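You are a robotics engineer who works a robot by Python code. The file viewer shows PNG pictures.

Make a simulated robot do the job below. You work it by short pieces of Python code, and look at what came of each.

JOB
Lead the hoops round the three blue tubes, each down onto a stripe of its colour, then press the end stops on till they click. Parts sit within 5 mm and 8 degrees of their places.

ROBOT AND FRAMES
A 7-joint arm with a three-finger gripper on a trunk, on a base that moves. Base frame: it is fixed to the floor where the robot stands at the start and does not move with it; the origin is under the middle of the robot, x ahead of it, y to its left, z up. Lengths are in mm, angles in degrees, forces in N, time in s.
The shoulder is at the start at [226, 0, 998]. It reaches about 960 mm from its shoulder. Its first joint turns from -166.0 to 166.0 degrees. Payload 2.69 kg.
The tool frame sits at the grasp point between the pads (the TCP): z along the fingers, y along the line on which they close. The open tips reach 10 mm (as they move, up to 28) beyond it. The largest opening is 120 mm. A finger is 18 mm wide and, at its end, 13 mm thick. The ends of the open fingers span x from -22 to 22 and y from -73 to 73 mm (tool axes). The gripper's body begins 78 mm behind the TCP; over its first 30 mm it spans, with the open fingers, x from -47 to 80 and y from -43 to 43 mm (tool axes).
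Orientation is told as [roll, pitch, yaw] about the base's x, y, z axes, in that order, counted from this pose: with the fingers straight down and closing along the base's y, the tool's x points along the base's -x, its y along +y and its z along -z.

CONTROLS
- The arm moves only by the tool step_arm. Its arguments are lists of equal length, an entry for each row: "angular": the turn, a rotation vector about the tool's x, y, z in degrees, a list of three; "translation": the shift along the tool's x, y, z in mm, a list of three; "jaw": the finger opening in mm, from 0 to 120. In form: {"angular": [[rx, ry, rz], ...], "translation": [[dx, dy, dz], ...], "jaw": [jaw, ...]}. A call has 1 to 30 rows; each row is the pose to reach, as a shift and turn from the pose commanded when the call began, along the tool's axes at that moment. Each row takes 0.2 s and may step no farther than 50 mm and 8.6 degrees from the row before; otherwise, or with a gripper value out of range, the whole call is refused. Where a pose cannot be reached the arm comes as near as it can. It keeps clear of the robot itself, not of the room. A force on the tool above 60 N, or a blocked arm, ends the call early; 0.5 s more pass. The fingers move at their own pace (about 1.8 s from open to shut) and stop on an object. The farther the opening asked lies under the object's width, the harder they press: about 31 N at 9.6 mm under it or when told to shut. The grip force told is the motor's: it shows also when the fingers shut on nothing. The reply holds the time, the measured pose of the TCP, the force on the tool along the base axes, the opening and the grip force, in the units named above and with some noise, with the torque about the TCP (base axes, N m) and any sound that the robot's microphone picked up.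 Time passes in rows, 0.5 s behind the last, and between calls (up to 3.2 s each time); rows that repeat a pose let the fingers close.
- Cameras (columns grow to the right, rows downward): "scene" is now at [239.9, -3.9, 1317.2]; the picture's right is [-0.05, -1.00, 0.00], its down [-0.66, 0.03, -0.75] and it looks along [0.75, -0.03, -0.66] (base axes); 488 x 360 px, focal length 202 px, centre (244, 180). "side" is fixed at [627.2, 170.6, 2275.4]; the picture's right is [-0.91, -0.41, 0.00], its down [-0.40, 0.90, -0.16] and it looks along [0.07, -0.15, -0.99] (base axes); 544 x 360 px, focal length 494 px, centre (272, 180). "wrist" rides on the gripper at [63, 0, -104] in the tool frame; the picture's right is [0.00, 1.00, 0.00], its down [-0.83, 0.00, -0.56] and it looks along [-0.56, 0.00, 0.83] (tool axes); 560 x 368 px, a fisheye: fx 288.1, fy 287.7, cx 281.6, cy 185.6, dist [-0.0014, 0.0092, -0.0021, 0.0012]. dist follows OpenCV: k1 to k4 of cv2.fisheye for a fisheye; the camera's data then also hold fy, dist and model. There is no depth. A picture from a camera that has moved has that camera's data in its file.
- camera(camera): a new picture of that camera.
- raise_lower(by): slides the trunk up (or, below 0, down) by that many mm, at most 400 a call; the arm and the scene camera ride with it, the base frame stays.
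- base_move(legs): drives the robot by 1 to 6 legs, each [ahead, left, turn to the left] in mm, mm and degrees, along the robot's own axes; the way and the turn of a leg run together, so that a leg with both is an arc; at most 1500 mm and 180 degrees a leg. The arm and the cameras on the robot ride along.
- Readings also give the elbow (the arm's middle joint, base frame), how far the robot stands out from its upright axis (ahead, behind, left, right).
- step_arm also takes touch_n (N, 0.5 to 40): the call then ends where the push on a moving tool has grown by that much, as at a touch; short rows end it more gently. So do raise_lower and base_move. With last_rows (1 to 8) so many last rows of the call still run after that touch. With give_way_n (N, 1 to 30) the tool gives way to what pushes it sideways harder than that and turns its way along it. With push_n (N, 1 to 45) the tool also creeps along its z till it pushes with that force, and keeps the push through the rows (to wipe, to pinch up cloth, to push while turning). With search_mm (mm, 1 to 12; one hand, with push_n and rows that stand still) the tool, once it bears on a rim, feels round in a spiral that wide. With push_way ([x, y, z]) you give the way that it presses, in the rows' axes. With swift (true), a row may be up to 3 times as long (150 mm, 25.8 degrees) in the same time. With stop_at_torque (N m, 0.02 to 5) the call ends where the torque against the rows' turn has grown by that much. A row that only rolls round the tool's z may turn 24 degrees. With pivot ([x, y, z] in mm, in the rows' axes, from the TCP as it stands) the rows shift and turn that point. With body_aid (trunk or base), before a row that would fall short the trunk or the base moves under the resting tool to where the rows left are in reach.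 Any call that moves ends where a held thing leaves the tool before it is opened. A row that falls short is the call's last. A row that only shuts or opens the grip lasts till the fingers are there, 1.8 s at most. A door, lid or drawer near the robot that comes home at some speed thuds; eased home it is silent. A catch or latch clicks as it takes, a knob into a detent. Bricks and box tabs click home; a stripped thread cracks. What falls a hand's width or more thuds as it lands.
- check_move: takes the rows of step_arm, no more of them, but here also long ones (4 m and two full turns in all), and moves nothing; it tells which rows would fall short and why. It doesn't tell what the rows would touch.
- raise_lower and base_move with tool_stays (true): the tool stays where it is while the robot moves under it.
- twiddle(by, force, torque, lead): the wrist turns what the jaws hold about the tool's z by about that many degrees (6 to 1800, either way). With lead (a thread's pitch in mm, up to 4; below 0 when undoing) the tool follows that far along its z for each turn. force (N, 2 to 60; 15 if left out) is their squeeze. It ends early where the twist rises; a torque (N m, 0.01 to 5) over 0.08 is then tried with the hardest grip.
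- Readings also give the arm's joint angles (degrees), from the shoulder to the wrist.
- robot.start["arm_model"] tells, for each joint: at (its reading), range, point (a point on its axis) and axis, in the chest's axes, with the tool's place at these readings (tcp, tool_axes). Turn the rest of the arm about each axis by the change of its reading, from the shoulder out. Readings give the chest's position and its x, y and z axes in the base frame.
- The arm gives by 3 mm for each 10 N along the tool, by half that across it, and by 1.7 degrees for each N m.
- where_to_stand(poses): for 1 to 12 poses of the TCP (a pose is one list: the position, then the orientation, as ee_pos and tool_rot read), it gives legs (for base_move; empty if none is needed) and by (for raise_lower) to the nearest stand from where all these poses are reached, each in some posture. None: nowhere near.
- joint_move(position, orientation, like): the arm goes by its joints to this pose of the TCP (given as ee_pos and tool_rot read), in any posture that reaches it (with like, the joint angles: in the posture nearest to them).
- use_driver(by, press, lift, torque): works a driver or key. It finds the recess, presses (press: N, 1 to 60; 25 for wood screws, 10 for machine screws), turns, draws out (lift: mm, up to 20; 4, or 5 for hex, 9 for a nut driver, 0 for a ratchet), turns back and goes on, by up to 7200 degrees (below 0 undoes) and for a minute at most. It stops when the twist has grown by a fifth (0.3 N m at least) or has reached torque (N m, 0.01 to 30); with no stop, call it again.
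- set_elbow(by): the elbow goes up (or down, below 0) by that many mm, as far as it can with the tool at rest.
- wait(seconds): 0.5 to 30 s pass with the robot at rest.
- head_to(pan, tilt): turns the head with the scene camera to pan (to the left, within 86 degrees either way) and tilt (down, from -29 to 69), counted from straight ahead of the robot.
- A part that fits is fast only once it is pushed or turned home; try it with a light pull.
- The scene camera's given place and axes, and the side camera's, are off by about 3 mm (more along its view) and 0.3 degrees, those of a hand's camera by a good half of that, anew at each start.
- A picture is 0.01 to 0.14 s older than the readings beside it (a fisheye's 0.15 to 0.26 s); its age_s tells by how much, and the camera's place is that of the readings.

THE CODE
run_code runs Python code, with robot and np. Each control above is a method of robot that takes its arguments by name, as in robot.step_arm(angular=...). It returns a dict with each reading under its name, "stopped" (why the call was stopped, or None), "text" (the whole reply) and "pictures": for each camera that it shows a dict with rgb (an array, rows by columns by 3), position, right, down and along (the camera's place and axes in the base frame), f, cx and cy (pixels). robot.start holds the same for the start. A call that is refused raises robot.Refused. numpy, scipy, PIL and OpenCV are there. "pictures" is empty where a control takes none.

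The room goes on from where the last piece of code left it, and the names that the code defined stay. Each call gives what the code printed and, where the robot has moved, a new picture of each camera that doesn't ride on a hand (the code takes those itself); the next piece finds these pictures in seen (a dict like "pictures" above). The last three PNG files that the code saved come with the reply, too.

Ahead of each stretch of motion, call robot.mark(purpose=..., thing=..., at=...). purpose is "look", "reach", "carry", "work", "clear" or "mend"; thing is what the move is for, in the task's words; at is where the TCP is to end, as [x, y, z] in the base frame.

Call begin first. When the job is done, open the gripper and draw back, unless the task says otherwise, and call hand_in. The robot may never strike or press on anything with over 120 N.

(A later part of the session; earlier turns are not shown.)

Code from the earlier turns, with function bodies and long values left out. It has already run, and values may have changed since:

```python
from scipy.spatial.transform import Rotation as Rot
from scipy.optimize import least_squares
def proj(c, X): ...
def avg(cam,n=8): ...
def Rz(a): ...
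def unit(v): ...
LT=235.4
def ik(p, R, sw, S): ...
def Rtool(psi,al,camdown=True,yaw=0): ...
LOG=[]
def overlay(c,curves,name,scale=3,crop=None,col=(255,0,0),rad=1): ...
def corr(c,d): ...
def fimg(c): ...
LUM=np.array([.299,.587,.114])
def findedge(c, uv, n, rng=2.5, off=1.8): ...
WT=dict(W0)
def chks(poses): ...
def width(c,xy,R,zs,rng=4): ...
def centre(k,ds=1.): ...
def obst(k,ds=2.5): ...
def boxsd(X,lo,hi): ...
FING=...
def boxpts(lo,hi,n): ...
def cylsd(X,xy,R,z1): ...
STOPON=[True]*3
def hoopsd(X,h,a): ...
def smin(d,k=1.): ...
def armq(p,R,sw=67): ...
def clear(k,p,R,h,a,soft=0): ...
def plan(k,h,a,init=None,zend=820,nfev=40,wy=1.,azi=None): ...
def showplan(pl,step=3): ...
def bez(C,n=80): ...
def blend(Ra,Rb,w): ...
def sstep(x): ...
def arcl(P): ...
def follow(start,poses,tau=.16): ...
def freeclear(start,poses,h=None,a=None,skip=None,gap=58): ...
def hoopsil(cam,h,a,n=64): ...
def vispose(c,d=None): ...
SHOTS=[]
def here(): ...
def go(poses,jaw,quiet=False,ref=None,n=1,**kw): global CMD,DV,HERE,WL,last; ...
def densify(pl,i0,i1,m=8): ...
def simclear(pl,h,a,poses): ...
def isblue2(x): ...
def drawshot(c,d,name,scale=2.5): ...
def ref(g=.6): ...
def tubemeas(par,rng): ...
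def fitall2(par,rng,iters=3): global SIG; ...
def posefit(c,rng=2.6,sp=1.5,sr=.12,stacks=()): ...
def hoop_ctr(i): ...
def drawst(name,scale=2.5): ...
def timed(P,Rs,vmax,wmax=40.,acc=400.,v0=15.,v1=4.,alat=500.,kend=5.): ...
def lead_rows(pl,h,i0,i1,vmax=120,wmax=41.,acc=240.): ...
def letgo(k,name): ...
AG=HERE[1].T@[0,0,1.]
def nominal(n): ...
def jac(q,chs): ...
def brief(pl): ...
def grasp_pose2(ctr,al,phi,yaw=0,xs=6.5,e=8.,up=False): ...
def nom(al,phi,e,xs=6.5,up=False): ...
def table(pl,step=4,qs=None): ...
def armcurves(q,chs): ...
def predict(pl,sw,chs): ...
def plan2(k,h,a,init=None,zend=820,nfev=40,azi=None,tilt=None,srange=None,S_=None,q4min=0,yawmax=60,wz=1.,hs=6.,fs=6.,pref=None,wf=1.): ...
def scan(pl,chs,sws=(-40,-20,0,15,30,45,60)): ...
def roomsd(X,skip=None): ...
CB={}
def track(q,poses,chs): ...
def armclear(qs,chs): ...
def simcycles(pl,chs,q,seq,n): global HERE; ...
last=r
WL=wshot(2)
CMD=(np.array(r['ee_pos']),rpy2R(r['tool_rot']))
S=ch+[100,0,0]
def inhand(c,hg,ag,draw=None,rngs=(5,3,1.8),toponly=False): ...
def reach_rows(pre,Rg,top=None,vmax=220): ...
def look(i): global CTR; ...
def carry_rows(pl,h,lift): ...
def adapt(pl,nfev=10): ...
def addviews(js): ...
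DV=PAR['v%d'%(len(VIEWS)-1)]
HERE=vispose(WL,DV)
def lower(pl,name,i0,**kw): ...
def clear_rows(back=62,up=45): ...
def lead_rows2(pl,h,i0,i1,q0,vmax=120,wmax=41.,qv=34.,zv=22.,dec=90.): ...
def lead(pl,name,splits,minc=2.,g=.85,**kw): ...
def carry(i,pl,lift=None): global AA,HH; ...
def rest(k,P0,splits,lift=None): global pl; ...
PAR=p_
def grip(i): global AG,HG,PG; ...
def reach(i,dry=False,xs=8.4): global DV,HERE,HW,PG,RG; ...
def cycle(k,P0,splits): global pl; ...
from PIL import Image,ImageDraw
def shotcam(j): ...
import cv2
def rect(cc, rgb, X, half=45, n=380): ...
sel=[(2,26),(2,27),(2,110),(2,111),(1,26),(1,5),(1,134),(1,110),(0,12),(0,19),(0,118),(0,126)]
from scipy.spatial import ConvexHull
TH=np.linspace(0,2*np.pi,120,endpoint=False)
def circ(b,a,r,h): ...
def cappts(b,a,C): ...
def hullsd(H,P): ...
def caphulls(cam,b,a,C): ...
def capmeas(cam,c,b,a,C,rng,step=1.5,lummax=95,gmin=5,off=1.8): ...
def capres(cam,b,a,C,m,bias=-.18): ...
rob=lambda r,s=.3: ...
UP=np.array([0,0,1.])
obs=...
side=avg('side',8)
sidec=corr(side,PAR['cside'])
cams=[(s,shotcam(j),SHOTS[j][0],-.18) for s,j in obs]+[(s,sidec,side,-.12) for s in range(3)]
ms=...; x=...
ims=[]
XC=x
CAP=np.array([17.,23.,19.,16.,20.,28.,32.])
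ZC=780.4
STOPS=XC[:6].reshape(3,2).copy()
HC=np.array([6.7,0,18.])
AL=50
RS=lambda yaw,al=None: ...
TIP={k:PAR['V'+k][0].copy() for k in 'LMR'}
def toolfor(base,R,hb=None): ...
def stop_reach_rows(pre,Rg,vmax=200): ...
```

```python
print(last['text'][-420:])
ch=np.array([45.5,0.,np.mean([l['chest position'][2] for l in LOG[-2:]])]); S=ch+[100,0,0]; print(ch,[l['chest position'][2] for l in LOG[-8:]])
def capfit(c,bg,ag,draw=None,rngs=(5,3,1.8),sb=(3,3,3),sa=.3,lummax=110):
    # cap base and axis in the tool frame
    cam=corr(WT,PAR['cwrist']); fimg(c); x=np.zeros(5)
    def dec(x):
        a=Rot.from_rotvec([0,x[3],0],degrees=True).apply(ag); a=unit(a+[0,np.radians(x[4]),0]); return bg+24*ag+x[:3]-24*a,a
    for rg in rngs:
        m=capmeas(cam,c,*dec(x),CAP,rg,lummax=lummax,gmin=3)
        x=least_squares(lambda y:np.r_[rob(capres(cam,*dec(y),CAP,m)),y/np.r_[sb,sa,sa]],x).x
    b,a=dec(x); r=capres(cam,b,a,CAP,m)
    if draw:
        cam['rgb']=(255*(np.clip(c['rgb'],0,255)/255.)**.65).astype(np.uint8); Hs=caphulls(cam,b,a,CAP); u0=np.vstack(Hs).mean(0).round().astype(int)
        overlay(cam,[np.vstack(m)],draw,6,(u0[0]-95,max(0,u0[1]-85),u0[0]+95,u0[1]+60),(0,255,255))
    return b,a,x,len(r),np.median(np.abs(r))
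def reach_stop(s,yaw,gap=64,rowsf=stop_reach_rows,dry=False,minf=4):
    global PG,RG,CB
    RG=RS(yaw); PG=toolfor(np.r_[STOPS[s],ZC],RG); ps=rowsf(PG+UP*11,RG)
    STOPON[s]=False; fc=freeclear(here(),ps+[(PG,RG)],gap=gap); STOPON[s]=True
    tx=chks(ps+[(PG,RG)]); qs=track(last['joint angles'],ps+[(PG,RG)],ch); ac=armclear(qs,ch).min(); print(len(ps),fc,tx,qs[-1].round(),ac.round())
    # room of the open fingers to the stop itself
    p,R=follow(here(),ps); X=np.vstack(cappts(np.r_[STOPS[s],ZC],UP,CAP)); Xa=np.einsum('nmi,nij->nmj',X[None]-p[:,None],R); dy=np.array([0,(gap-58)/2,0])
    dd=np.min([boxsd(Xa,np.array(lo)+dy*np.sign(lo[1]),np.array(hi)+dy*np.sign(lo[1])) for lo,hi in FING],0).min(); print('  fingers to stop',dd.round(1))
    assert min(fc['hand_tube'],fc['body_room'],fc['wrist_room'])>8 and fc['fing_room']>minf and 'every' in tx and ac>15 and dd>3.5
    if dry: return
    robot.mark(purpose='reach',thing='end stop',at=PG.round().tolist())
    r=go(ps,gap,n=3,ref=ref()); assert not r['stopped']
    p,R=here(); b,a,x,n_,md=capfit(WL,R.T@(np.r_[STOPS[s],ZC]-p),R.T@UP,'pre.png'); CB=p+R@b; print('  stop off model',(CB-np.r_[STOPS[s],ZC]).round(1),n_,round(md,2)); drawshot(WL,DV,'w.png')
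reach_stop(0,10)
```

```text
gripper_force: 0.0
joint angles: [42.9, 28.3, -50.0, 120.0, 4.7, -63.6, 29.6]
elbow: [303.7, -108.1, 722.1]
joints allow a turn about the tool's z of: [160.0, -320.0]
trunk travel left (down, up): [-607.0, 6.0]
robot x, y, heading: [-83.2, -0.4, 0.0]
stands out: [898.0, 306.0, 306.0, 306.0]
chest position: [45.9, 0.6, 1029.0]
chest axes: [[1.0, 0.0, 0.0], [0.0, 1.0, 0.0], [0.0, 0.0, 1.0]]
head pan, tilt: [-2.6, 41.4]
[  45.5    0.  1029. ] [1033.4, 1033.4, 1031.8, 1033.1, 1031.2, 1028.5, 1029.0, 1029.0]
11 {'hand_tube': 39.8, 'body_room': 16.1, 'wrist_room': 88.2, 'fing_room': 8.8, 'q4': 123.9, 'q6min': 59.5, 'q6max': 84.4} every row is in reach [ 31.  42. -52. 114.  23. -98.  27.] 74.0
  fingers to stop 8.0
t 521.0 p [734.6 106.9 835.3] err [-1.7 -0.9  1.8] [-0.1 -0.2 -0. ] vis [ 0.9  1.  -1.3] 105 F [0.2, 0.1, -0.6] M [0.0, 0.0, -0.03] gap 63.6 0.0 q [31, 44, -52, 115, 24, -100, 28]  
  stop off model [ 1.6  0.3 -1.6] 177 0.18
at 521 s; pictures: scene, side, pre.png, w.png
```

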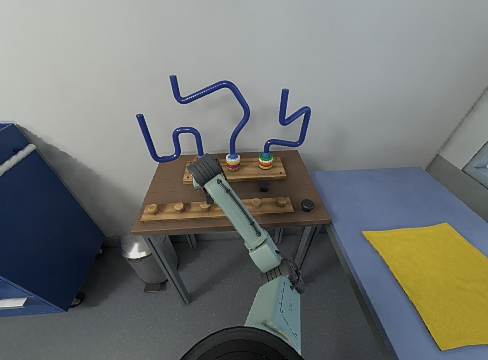

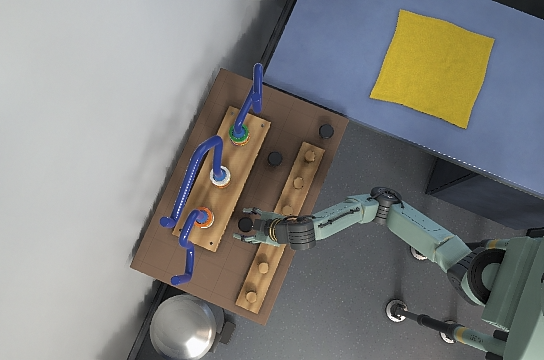

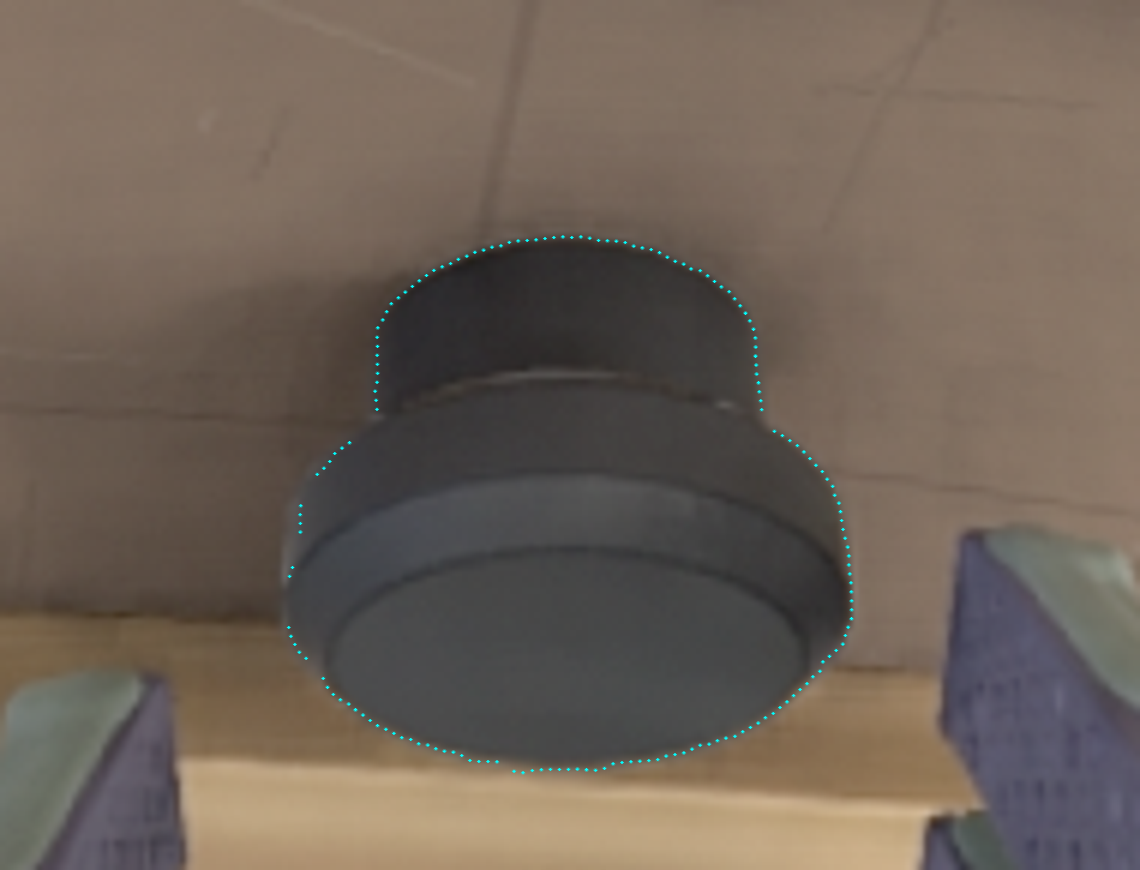

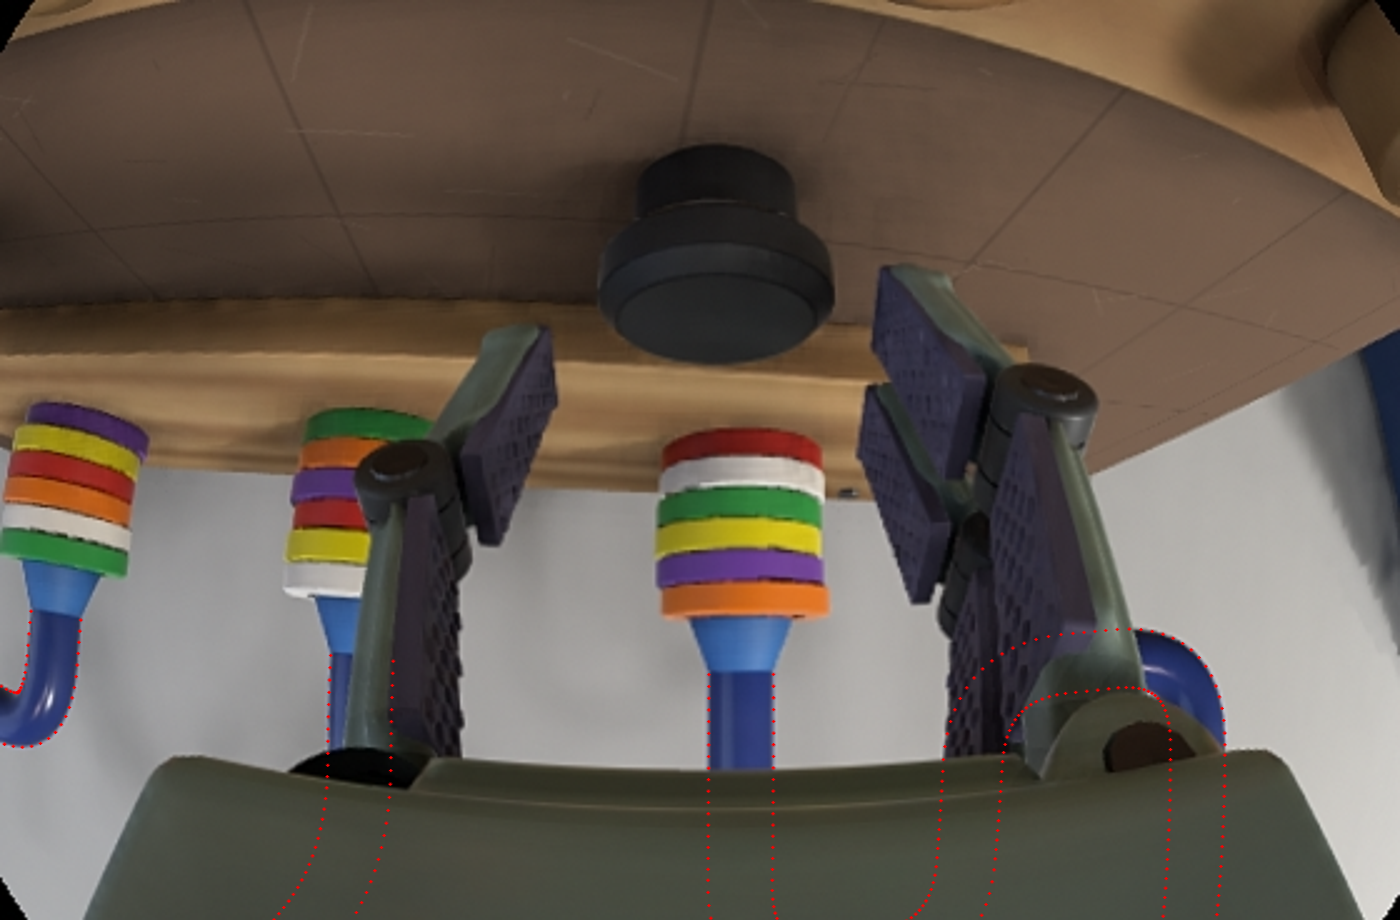

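```python
def grip_stop(s,gap=64):
    global BG,AG,PG
    b0=np.r_[STOPS[s],ZC]; cam=HERE[0]+HERE[1]@WT['position']; u=unit(CB-cam); cb=CB-.5*u*((CB-b0)@u)
    p0,Ra=here(); PG=toolfor(cb,RG)+RG@[0,.3,0]; C=bez([p0,np.r_[PG[:2],p0[2]-4],PG],20); ps=timed(C,blend(Ra,RG,np.linspace(0,1,20)),30,v0=20,v1=8,acc=150,kend=5)[0]
    robot.mark(purpose='reach',thing='end stop',at=PG.round().tolist())
    r=go(ps+[(PG,RG)],[gap]*len(ps)+[34],ref=ref(1.),n=3)
    p,R=here(); BG,AG,x,n_,md=capfit(WL,R.T@(cb-p),R.T@UP,'pre.png',sa=2); print('  head in hand',(BG+24*AG).round(1),x.round(1),n_,round(md,2),'tilt',np.degrees(R@AG)[:2].round(1))
    assert not r['stopped'] and 42<r['finger_gap']<48
grip_stop(0)
```

```text
t 522.8 p [736.3 109.3 820.8] err [-0.7  1.  -0.8] [ 0.5  0.3 -0. ] vis [ 0.3 -0.2 -0.8] 83 F [0.5, 0.7, 0.0] M [-0.01, -0.02, 0.0] gap 45.4 30.5 q [32, 42, -53, 114, 23, -98, 28]  
  head in hand [ 5.5 -0.  18.1] [-0.2  1.6  0.3  0.3  0.2] 162 0.18 tilt [0.3 0.3]
at 523 s; pictures: scene, side, pre.png
```

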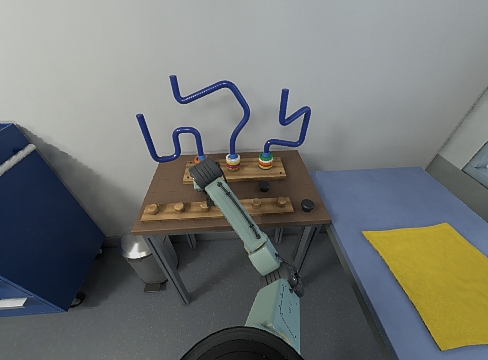

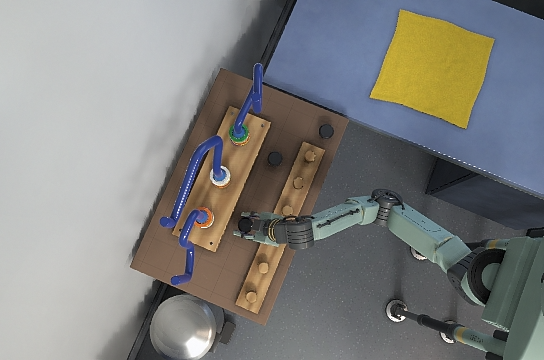

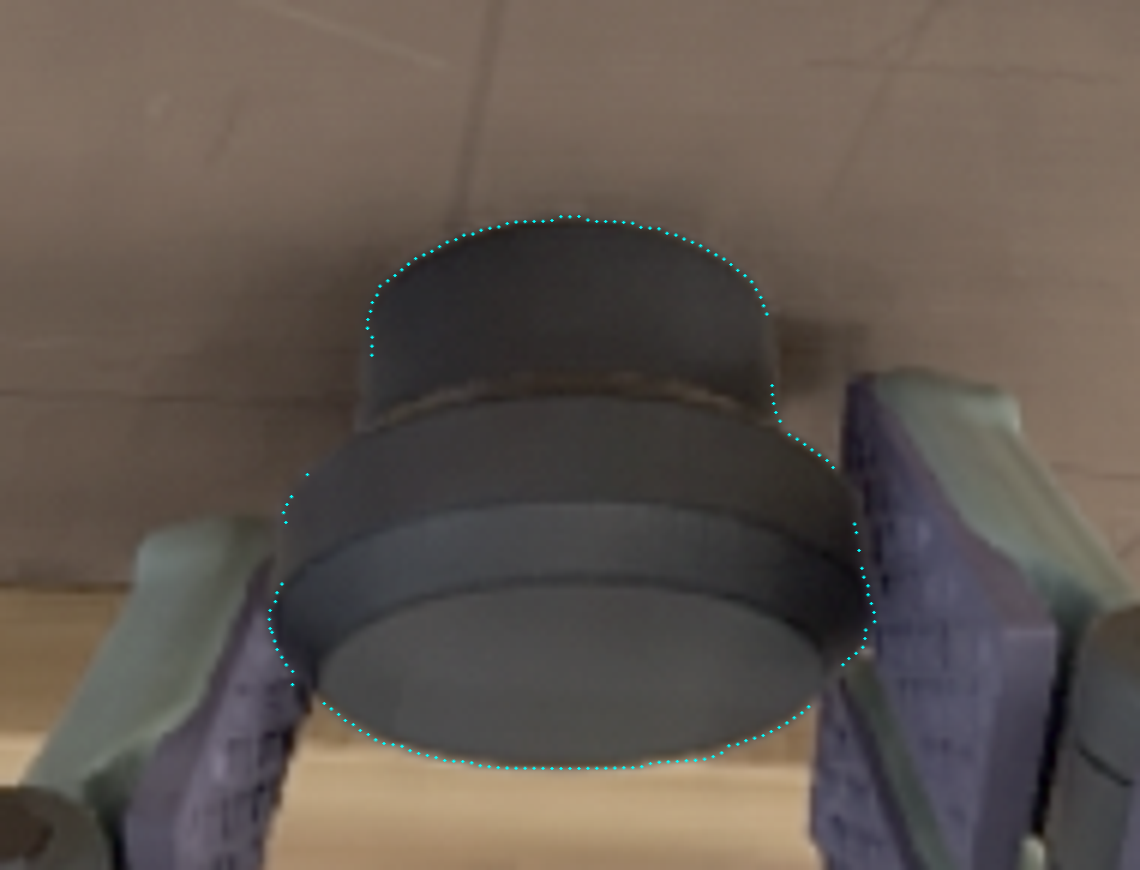

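```python
def capsd(X,b,a):
    d=X-b; z=d@a; r=np.linalg.norm(d-z[...,None]*a,axis=-1)
    f=lambda R,z0,z1:(lambda u,v:np.hypot(np.maximum(u,0),np.maximum(v,0))+np.minimum(np.maximum(u,v),0))(r-R,np.maximum(z0-z,z-z1))
    return np.minimum(f(17,0,17),f(23,16,32))
def alignR(R,a):
    return Rot.align_vectors([UP],[R@a])[0].as_matrix()@R
def tubedist(p,R,b,a):
    Pa=np.vstack([o[0] for o in clear.O]); ra=np.concatenate([o[1] for o in clear.O]); keep=np.ones(len(Pa),bool)
    for k in 'LMR': keep&=np.linalg.norm(Pa-TIP[k],axis=1)>10.5
    X=np.vstack([Pa[keep]]+[circ(TIP[k],UP,11,0)[::6] for k in 'LMR']); r=np.r_[ra[keep],np.zeros(60)]
    return (capsd(np.einsum('nmi,nij->nmj',X[None]-p[:,None],R),b,a)-r).min(1)
def carry_stop(s,k,yaw,dry=False,via=None):
    global RT,BH,AH
    p0,Ra=here(); c0=p0+Ra@BG; RT=alignR(RS(yaw),Ra.T@UP); c1=TIP[k]+UP*8; H=c1[2]-c0[2]; zh=unit(RT[:,2]*[1,1,0])
    C=bez(via(c0,c1,zh) if via else [c0,c0+UP*H*.35,np.r_[c0[:2]*[1,.6]+c1[:2]*[0,.4],c0[2]+H*.7],c1-zh*75+UP*35,c1-zh*15+UP*50,c1],90); sl=arcl(C)
    Rs=blend(Ra,RT,sstep((sl-15)/(sl[-1]-35))); ps=timed(C-Rs@BG,Rs,np.where(sl<12,70,220),acc=420,v1=3,kend=4.)[0]
    STOPON[s]=False; fc=freeclear(here(),ps,gap=46); p,R=follow(here(),ps); td=tubedist(p,R,BG,AG); tx=chks(ps); qs=track(last['joint angles'],ps,ch)
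    far=np.linalg.norm(p-p[-1],axis=1)>25
    print(len(ps),fc,'stop to tubes',td.min().round(1),td[far].min().round(1),tx,qs[-1].round(),armclear(qs,ch).min().round())
    assert min(fc['hand_tube'],fc['body_room'],fc['wrist_room'])>8 and td.min()>5 and td[far].min()>12 and 'every' in tx
    if dry: STOPON[s]=True; return
    robot.mark(purpose='carry',thing='end stop',at=ps[-1][0].round().tolist())
    r=go(ps,34,n=4,ref=ref()); assert not r['stopped']
    p,R=here(); BH,AH,x,n_,md=capfit(WL,BG,AG,'h.png',sa=2); print('  head in hand',(BH+24*AH).round(1),x.round(1),n_,round(md,2),'tilt',np.degrees(R@AH)[:2].round(1),'mouth to tip',(p+R@BH-TIP[k]).round(1)); drawshot(WL,DV,'w.png')
carry_stop(0,'L',22)
```

```text
16 {'hand_tube': 17.7, 'body_room': 15.2, 'wrist_room': 109.6, 'fing_room': 7.2, 'q4': 114.1, 'q6min': 82.2, 'q6max': 95.7} stop to tubes 8.0 23.2 every row is in reach [  -4.   90.  -38.   65.   41. -100.   25.] 75.0
t 526.2 p [ 814.1  307.8 1117.8] err [ 0.6  0.3 -1.3] [-0.1 -0.3 -0.1] vis [-0.7  1.4 -0.4] 169 F [0.1, 0.3, -0.6] M [0.0, -0.01, 0.0] gap 45.4 31.2 q [1, 94, -48, 66, 51, -95, 29]  
  head in hand [ 6.  -0.1 17.6] [ 0.4 -0.  -0.4 -0.9 -0. ] 156 0.24 tilt [-0.9  0. ] mouth to tip [0.6 0.2 6.7]
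at 526 s; pictures: scene, side, h.png, w.png
```

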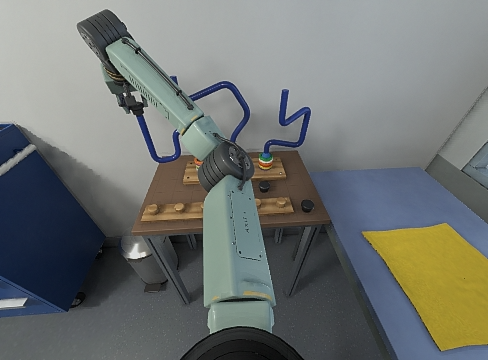

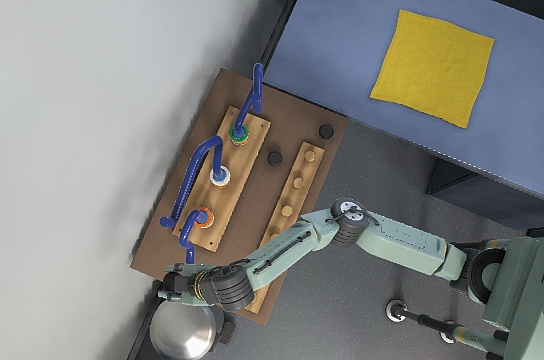

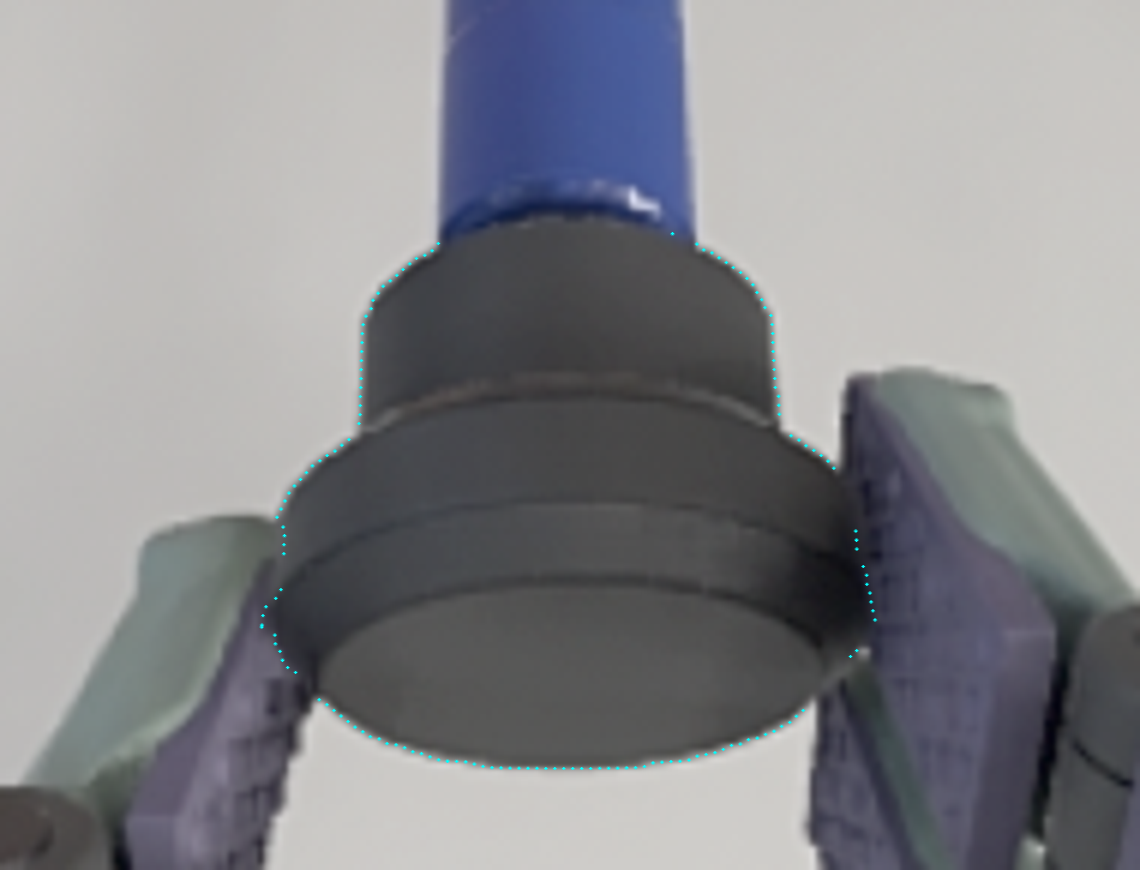

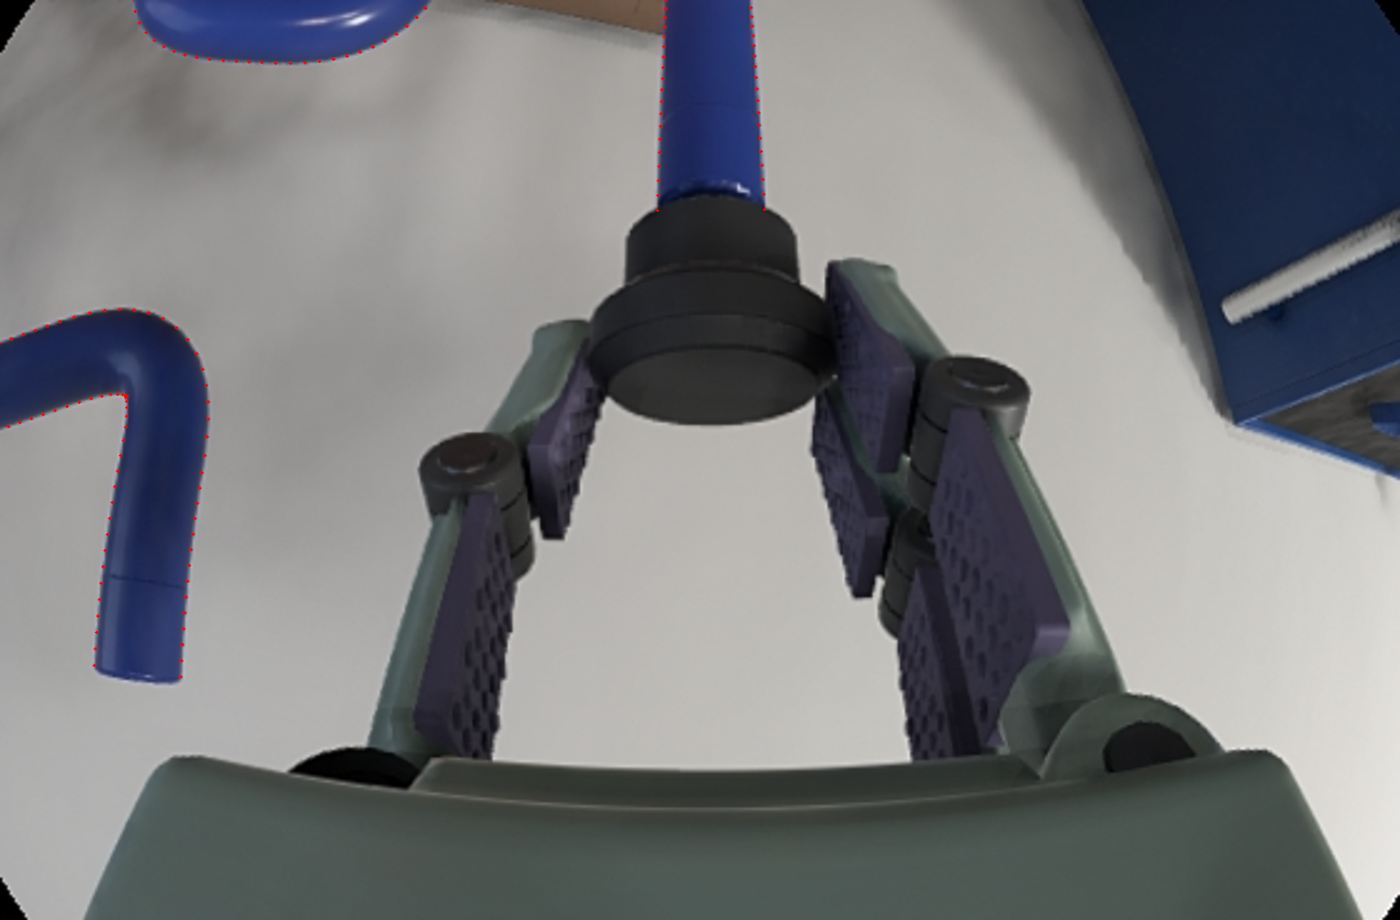

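```python
def capstate(k,draw='h.png'):
    global BH,AH
    p,R=here(); BH,AH,x,n_,md=capfit(WL,BH,AH,draw,rngs=(3,1.8),sa=2); d=p+R@BH-TIP[k]
    print('  head in hand',(BH+24*AH).round(1),x.round(1),n_,round(md,2),'tilt',np.degrees(R@AH)[:2].round(1),'mouth to tip',d.round(1)); return d
def slide_on(k,depths,touch=6):
    p0,Ra=here(); c0=p0+Ra@BH; R1=alignR(RT,unit(AH+AG)); ps=[]
    for j,d in enumerate(depths):
        w=min(1,(j+1)/2); R=blend(Ra,R1,np.array([w]))[0]; ps.append((np.r_[c0[:2]+w*(TIP[k][:2]-c0[:2]),TIP[k][2]-d]-R@BH,R))
    robot.mark(purpose='work',thing='end stop',at=ps[-1][0].round().tolist())
    r=go(ps,34,n=3,ref=ref(1.),touch_n=touch); print(r['text'][:700]); return capstate(k)
d=slide_on('L',[-4,-2,-.5,1,2.5,4.5,7,10,13,16,18.5,20.5,22.5,24.5,26.5])
```

```text
t 529.1 p [ 815.4  308.  1094.9] err [ 1.6  0.5 10.2] [ 0.1 -0.3 -0.2] vis [-0.  -0.2 -0. ] 211 F [2.9, 0.5, -0.9] M [-0.03, -0.21, 0.01] gap 45.4 30.9 q [2, 92, -50, 68, 51, -94, 31] STOP: stopped in row 12: the force on the tool changed by as much as was asked; the commanded pose now lies on the row's line, as far along as the tool got ['heard: snap']
time: 529.1
ee_pos: [816.0, 308.5, 1096.3]
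tool_rot: [0.8, -39.8, 21.3]
contact_force: [2.9, 0.5, -0.9]
moment: [-0.03, -0.21, 0.01]
finger_gap: 45.4
gripper_force: 30.9
joint angles: [2.4, 91.8, -49.9, 68.1, 51.1, -94.1, 30.7]
elbow: [504.8, 13.8, 1065.6]
joints allow a turn about the tool's z of: [190.0, -210.0]
trunk travel left (down, up): [-607.0, 6.0]
robot x, y, heading: [-83.3, -0.4, 0.0]
stands out: [931.0, 306.0, 354.0, 306.0]
chest position: [45.5, 0.3, 1031.4]
chest axes: [[1.0, 0.0, -0.0004], [0.0, 1.0, -0.0001], [0.0004, 0.0001, 1.0]]
head pan, tilt: [-2.6, 41.4]
heard: snap
stopped in row 12: the force on the tool changed by as much as was asked; the commanded pose now lies on
  head in hand [ 5.5  0.  17.9] [-0.5  0.1  0.2  1.6  0.3] 169 0.18 tilt [0.8 0.6] mouth to tip [  1.7   0.5 -16.1]
at 529 s; pictures: scene, side, h.png
```

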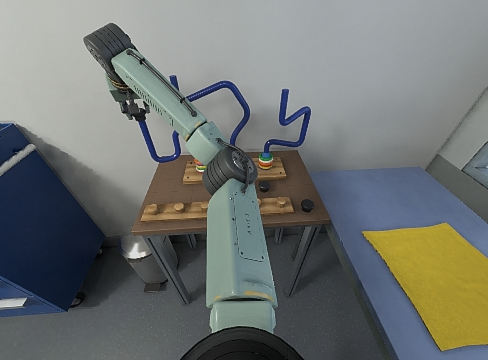

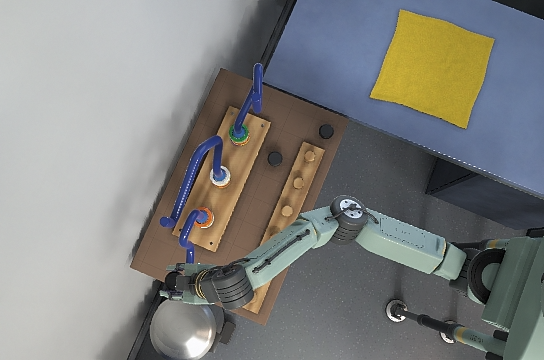

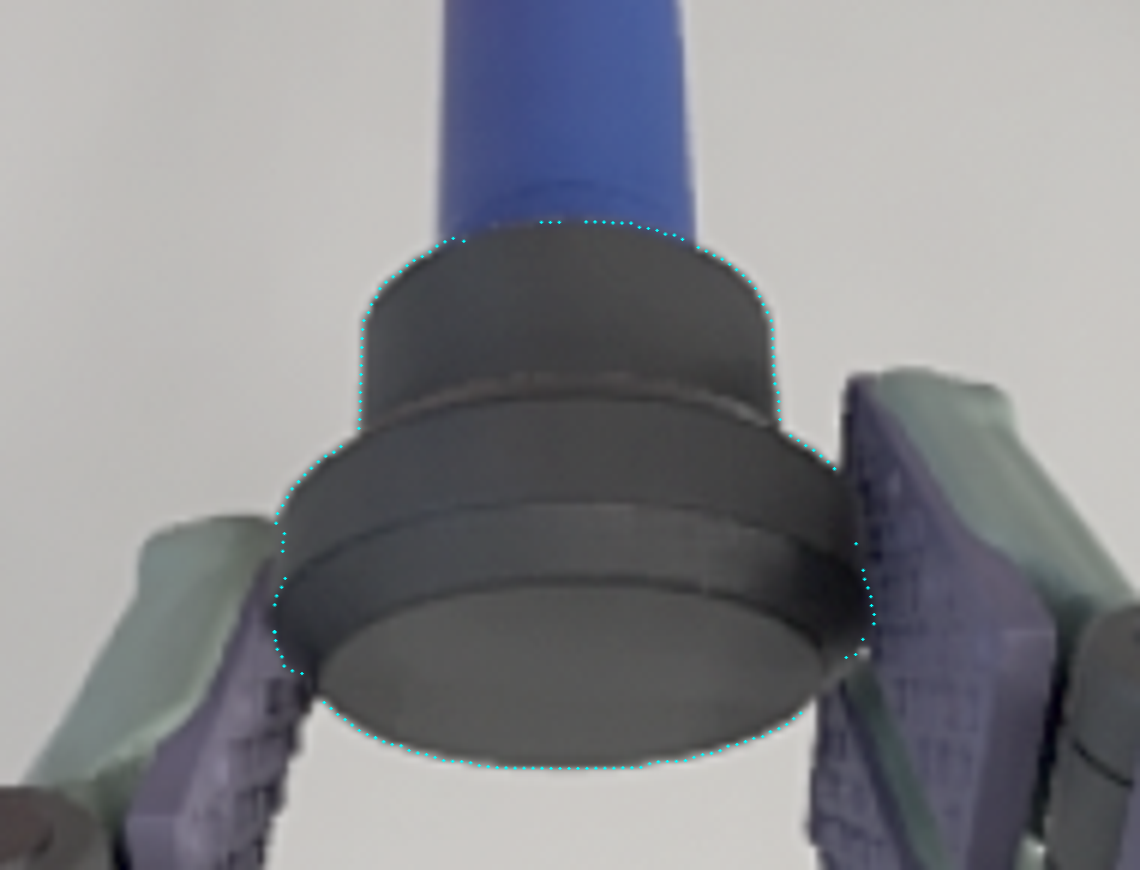

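```python
def nudge(dz,touch,purpose='work'):
    p0,Ra=here(); ps=[(p0+UP*d,Ra) for d in dz]
    robot.mark(purpose=purpose,thing='end stop',at=ps[-1][0].round().tolist())
    z0=last['ee_pos'][2]
    r=go(ps,34,n=3,ref=(p0,Ra),touch_n=touch); print('  moved',(HERE[0]-p0).round(1),'readings',round(r['ee_pos'][2]-z0,1),[l for l in r['text'].split('\n') if 'heard' in l or 'mean' in l]); return r
r=nudge([-1.2,-2.4,-3.6,-3.6,-3.6],18); capstate('L')
```

```text
t 530.4 p [ 815.2  308.1 1094.7] err [-0.1  0.   3.5] [-0.1 -0.   0. ] vis [ 0.  -0.1 -0. ] 209 F [4.1, 0.9, 3.9] M [-0.07, -0.15, 0.05] gap 45.4 30.6 q [2, 92, -50, 68, 51, -94, 31]  
  moved [-0.1  0.  -0.1] readings 0.0 ['mean force: [5.23, 1.25, 4.46]']
  head in hand [ 5.5  0.1 17.9] [ 0.   0.  -0.  -0.3 -0. ] 168 0.22 tilt [0.4 0.5] mouth to tip [  1.6   0.5 -16.2]
at 530 s; pictures: scene, side, h.png
```

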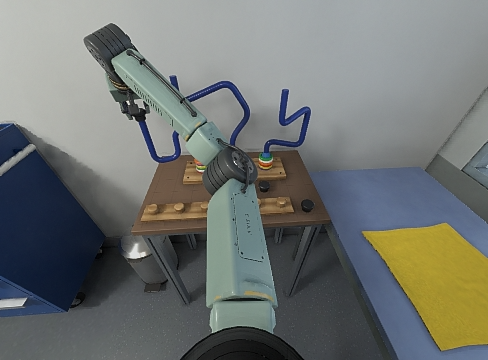

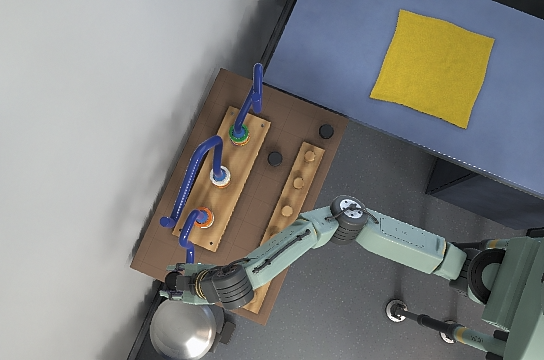

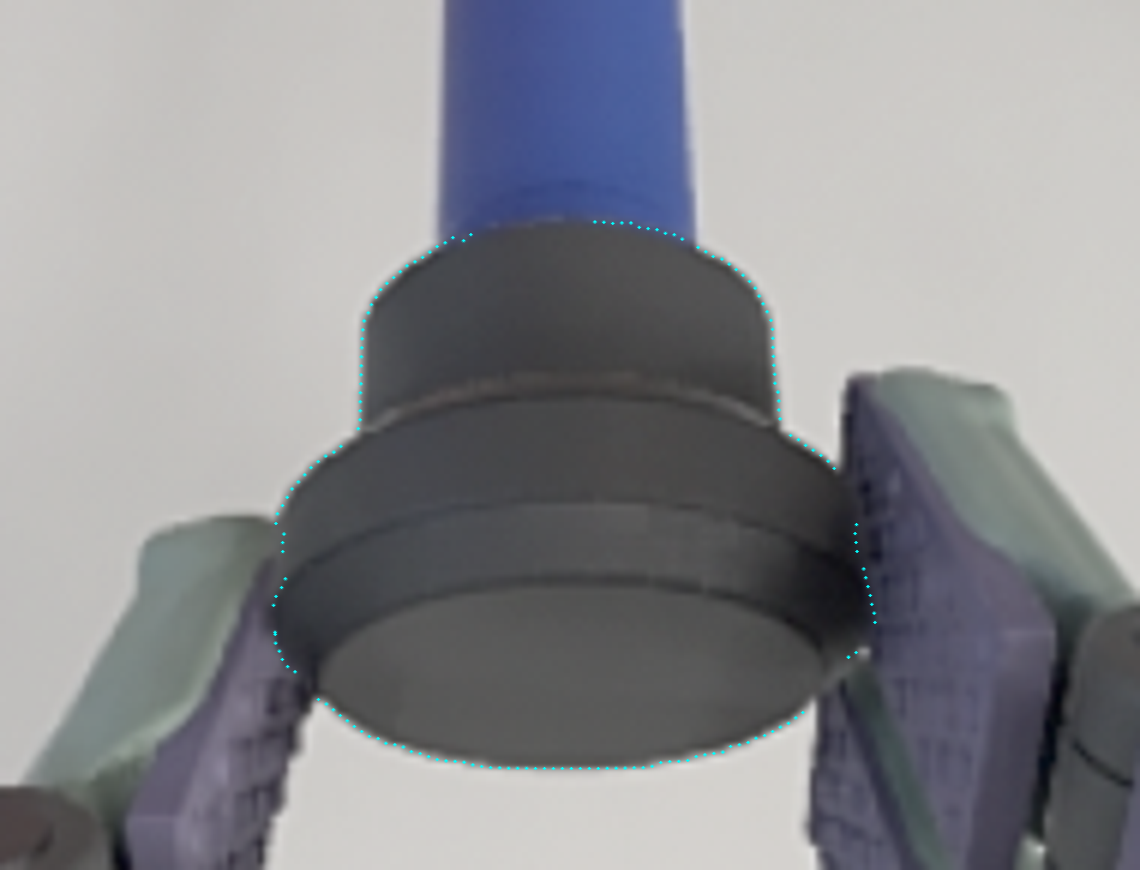

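```python
r=nudge([3,5.5,7.5,9,9,9],14); capstate('L')
```

```text
t 531.8 p [ 814.8  308.2 1101.4] err [-0.4  0.2 -2.4] [ 0.1  0.3 -0.1] vis [-0.9  0.1  0.1] 205 F [0.6, 0.0, -1.0] M [-0.03, -0.02, -0.02] gap 45.4 30.7 q [2, 92, -50, 67, 51, -94, 30]  ['heard: pop']
  moved [-0.4  0.2  6.6] readings 4.8 ['mean force: [0.84, 0.17, 0.05]', 'heard: pop']
  head in hand [ 5.5 -0.  17.9] [-0.  -0.1  0.  -0.2 -0.2] 170 0.22 tilt [0.7 0.1] mouth to tip [ 1.1  0.8 -9.7]
at 532 s; pictures: scene, side, h.png
```

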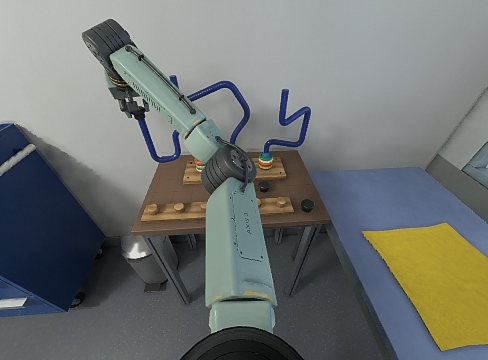

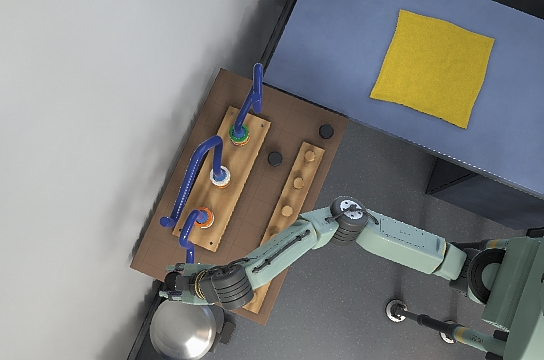

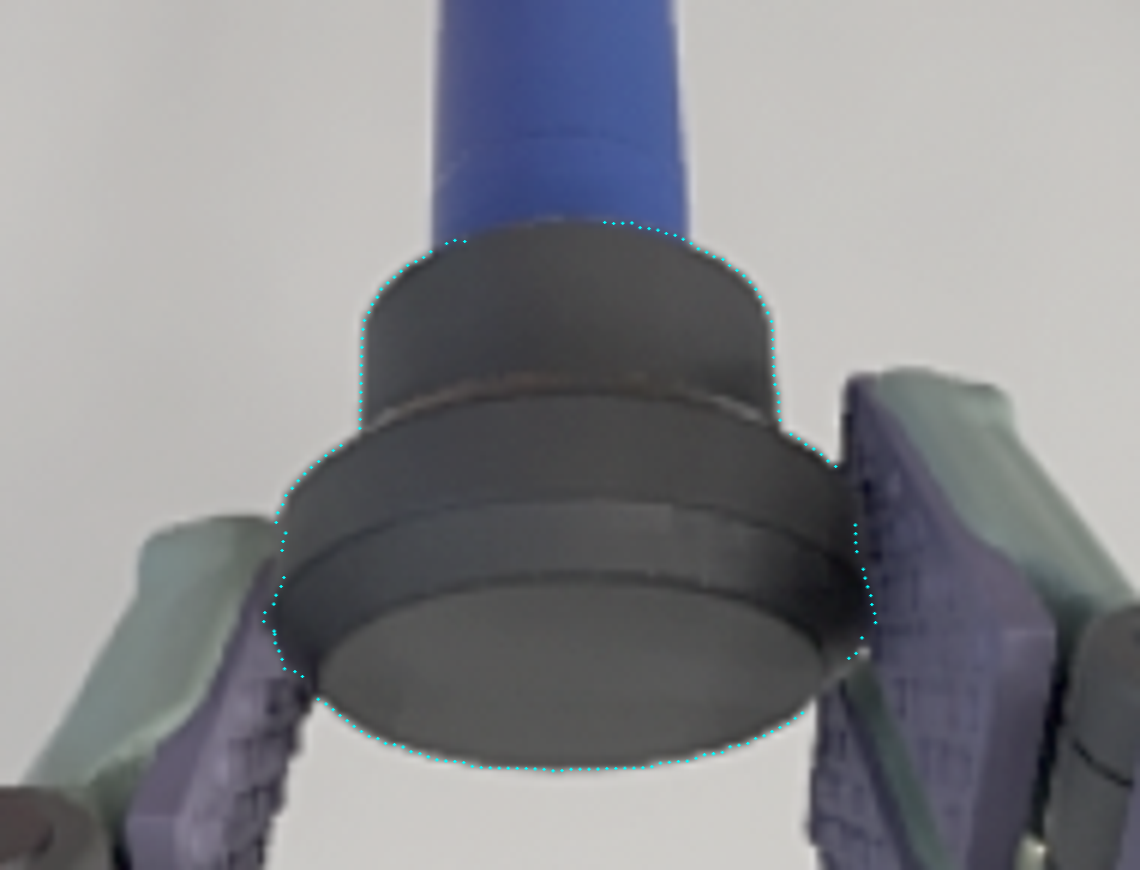

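```python
p0,Ra=here(); XY=np.array([815.3,308.1])
robot.mark(purpose='mend',thing='end stop',at=[815,308,1115])
r=go([(np.r_[XY,z],Ra) for z in (1106,1112,1114.5)],34,n=3,ref=(p0,Ra)); capstate('L')
def press(k,XY,depths,touch,purpose='work',feed=.3):
    p0,Ra=here(); z0=TIP[k][2]-(Ra@BH)[2]; zh=unit(Ra[:,2]*[1,1,0]); ps=[]
    for j,d in enumerate(depths):
        w=min(1,(j+1)/2); ps.append((np.r_[p0[:2]+w*(XY-p0[:2]),z0-d]+zh*feed*max(0,d-17),Ra))
    robot.mark(purpose=purpose,thing='end stop',at=np.r_[XY,z0-16].round().tolist())
    r=go(ps,34,n=3,ref=(p0,Ra),touch_n=touch); print([l for l in r['text'].split('\n') if 'heard' in l or 'mean' in l]); return capstate(k)
press('L',XY,[-1,1.5,5,9,13,16,18.5,20.5,22.5,24.5,26,26,26],24,'mend')
```

```text
t 532.6 p [ 814.5  308.5 1113.7] err [-0.8  0.4 -0.8] [-0.   0.2  0.1] vis [-0.5 -1.   0.9] 166 F [0.2, -0.2, -0.6] M [-0.04, -0.01, -0.02] gap 45.4 30.5 q [1, 94, -49, 65, 52, -95, 30]  
  head in hand [ 5.4 -0.1 17.9] [-0.1 -0.1 -0.   0.4 -0.2] 176 0.22 tilt [1.3 0.1] mouth to tip [0.5 1.1 2.8]
t 535.4 p [ 815.4  308.1 1094.8] err [-2.4 -1.1  9.8] [ 0.1 -0.6 -0.1] vis [-0.  -0.1 -0.4] 209 F [-1.6, 2.0, 14.7] M [-0.05, 0.04, -0.08] gap 45.4 30.6 q [2, 91, -49, 68, 50, -94, 30]  ['heard: snap']
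['mean force: [-1.9, 1.14, 14.24]', 'heard: snap']
  head in hand [ 5.5 -0.1 17.9] [ 0.1  0.   0.  -0.2  0.2] 168 0.23 tilt [0.4 0.1] mouth to tip [  1.9   0.6 -16.2]
at 535 s; pictures: scene, side, h.png
```

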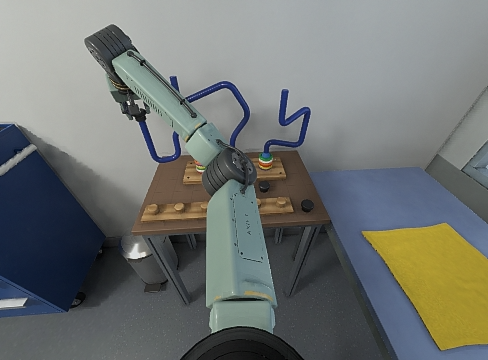

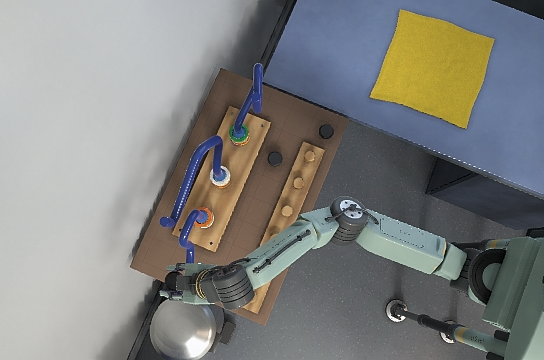

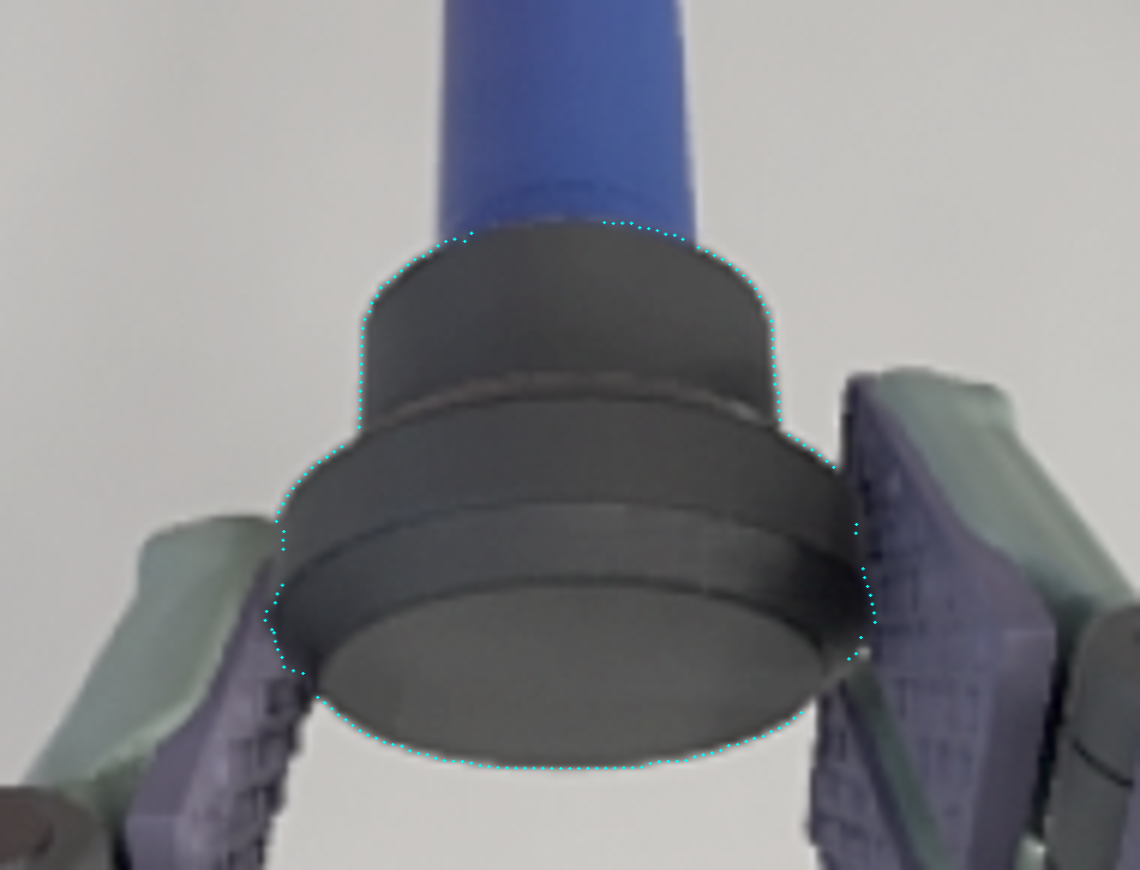

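```python
def meanF(r):
    l=[l for l in r['text'].split('\n') if l.startswith('mean force')]
    return np.array(eval(l[0].split(':')[1])) if l else np.array(r['contact_force'])
def ease(steps,hold=2):
    # aim measured from where the tool really is
    pc,Rc=CMD; p0=HERE[0].copy(); ps=[(pc+(p0-pc)*f+UP*d,Rc) for f,d in steps]; ps+=[ps[-1]]*hold
    robot.mark(purpose='work',thing='end stop',at=p0.round().tolist())
    r=go(ps,34,n=3,ref=(pc,Rc)); print('  moved',(HERE[0]-p0).round(1),'mean force',meanF(r)); return r
r=ease([(.5,0),(.85,0),(1,0)])
```

```text
t 536.5 p [ 815.2  308.  1094.7] err [-0.2 -0.1 -0.1] [-0.  -0.5  0.1] vis [-0.   0.5 -0.1] 211 F [-0.4, 3.0, 0.2] M [-0.04, -0.17, -0.01] gap 45.4 30.4 q [2, 91, -49, 68, 50, -94, 30]  
  moved [-0.2 -0.1 -0.1] mean force [ 0.32  2.52 -0.02]
at 537 s; pictures: scene, side
```

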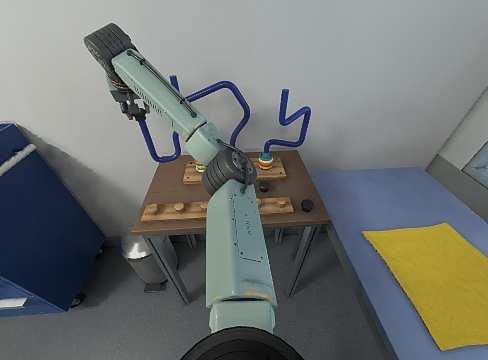

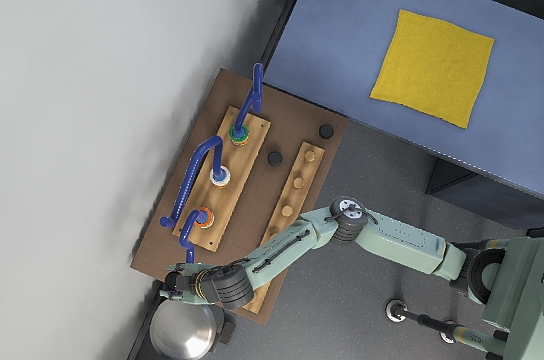

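```python
r=ease([(0,1.),(0,2.)]); capstate('L')
```

```text
t 537.4 p [ 815.4  308.1 1094.8] err [ 0.1  0.1 -2. ] [-0.2 -0.3 -0. ] vis [-0.  -0.5 -1.1] 207 F [-1.6, 1.8, -4.3] M [-0.07, -0.13, -0.07] gap 45.4 30.6 q [2, 92, -49, 68, 50, -95, 30]  
  moved [0.3 0.1 0.1] mean force [-1.8   2.03 -4.4 ]
  head in hand [ 5.5  0.  17.8] [-0.   0.1 -0.1 -0.   0.1] 170 0.24 tilt [0.7 0.4] mouth to tip [  1.6   0.5 -16.2]
at 537 s; pictures: scene, side, h.png
```

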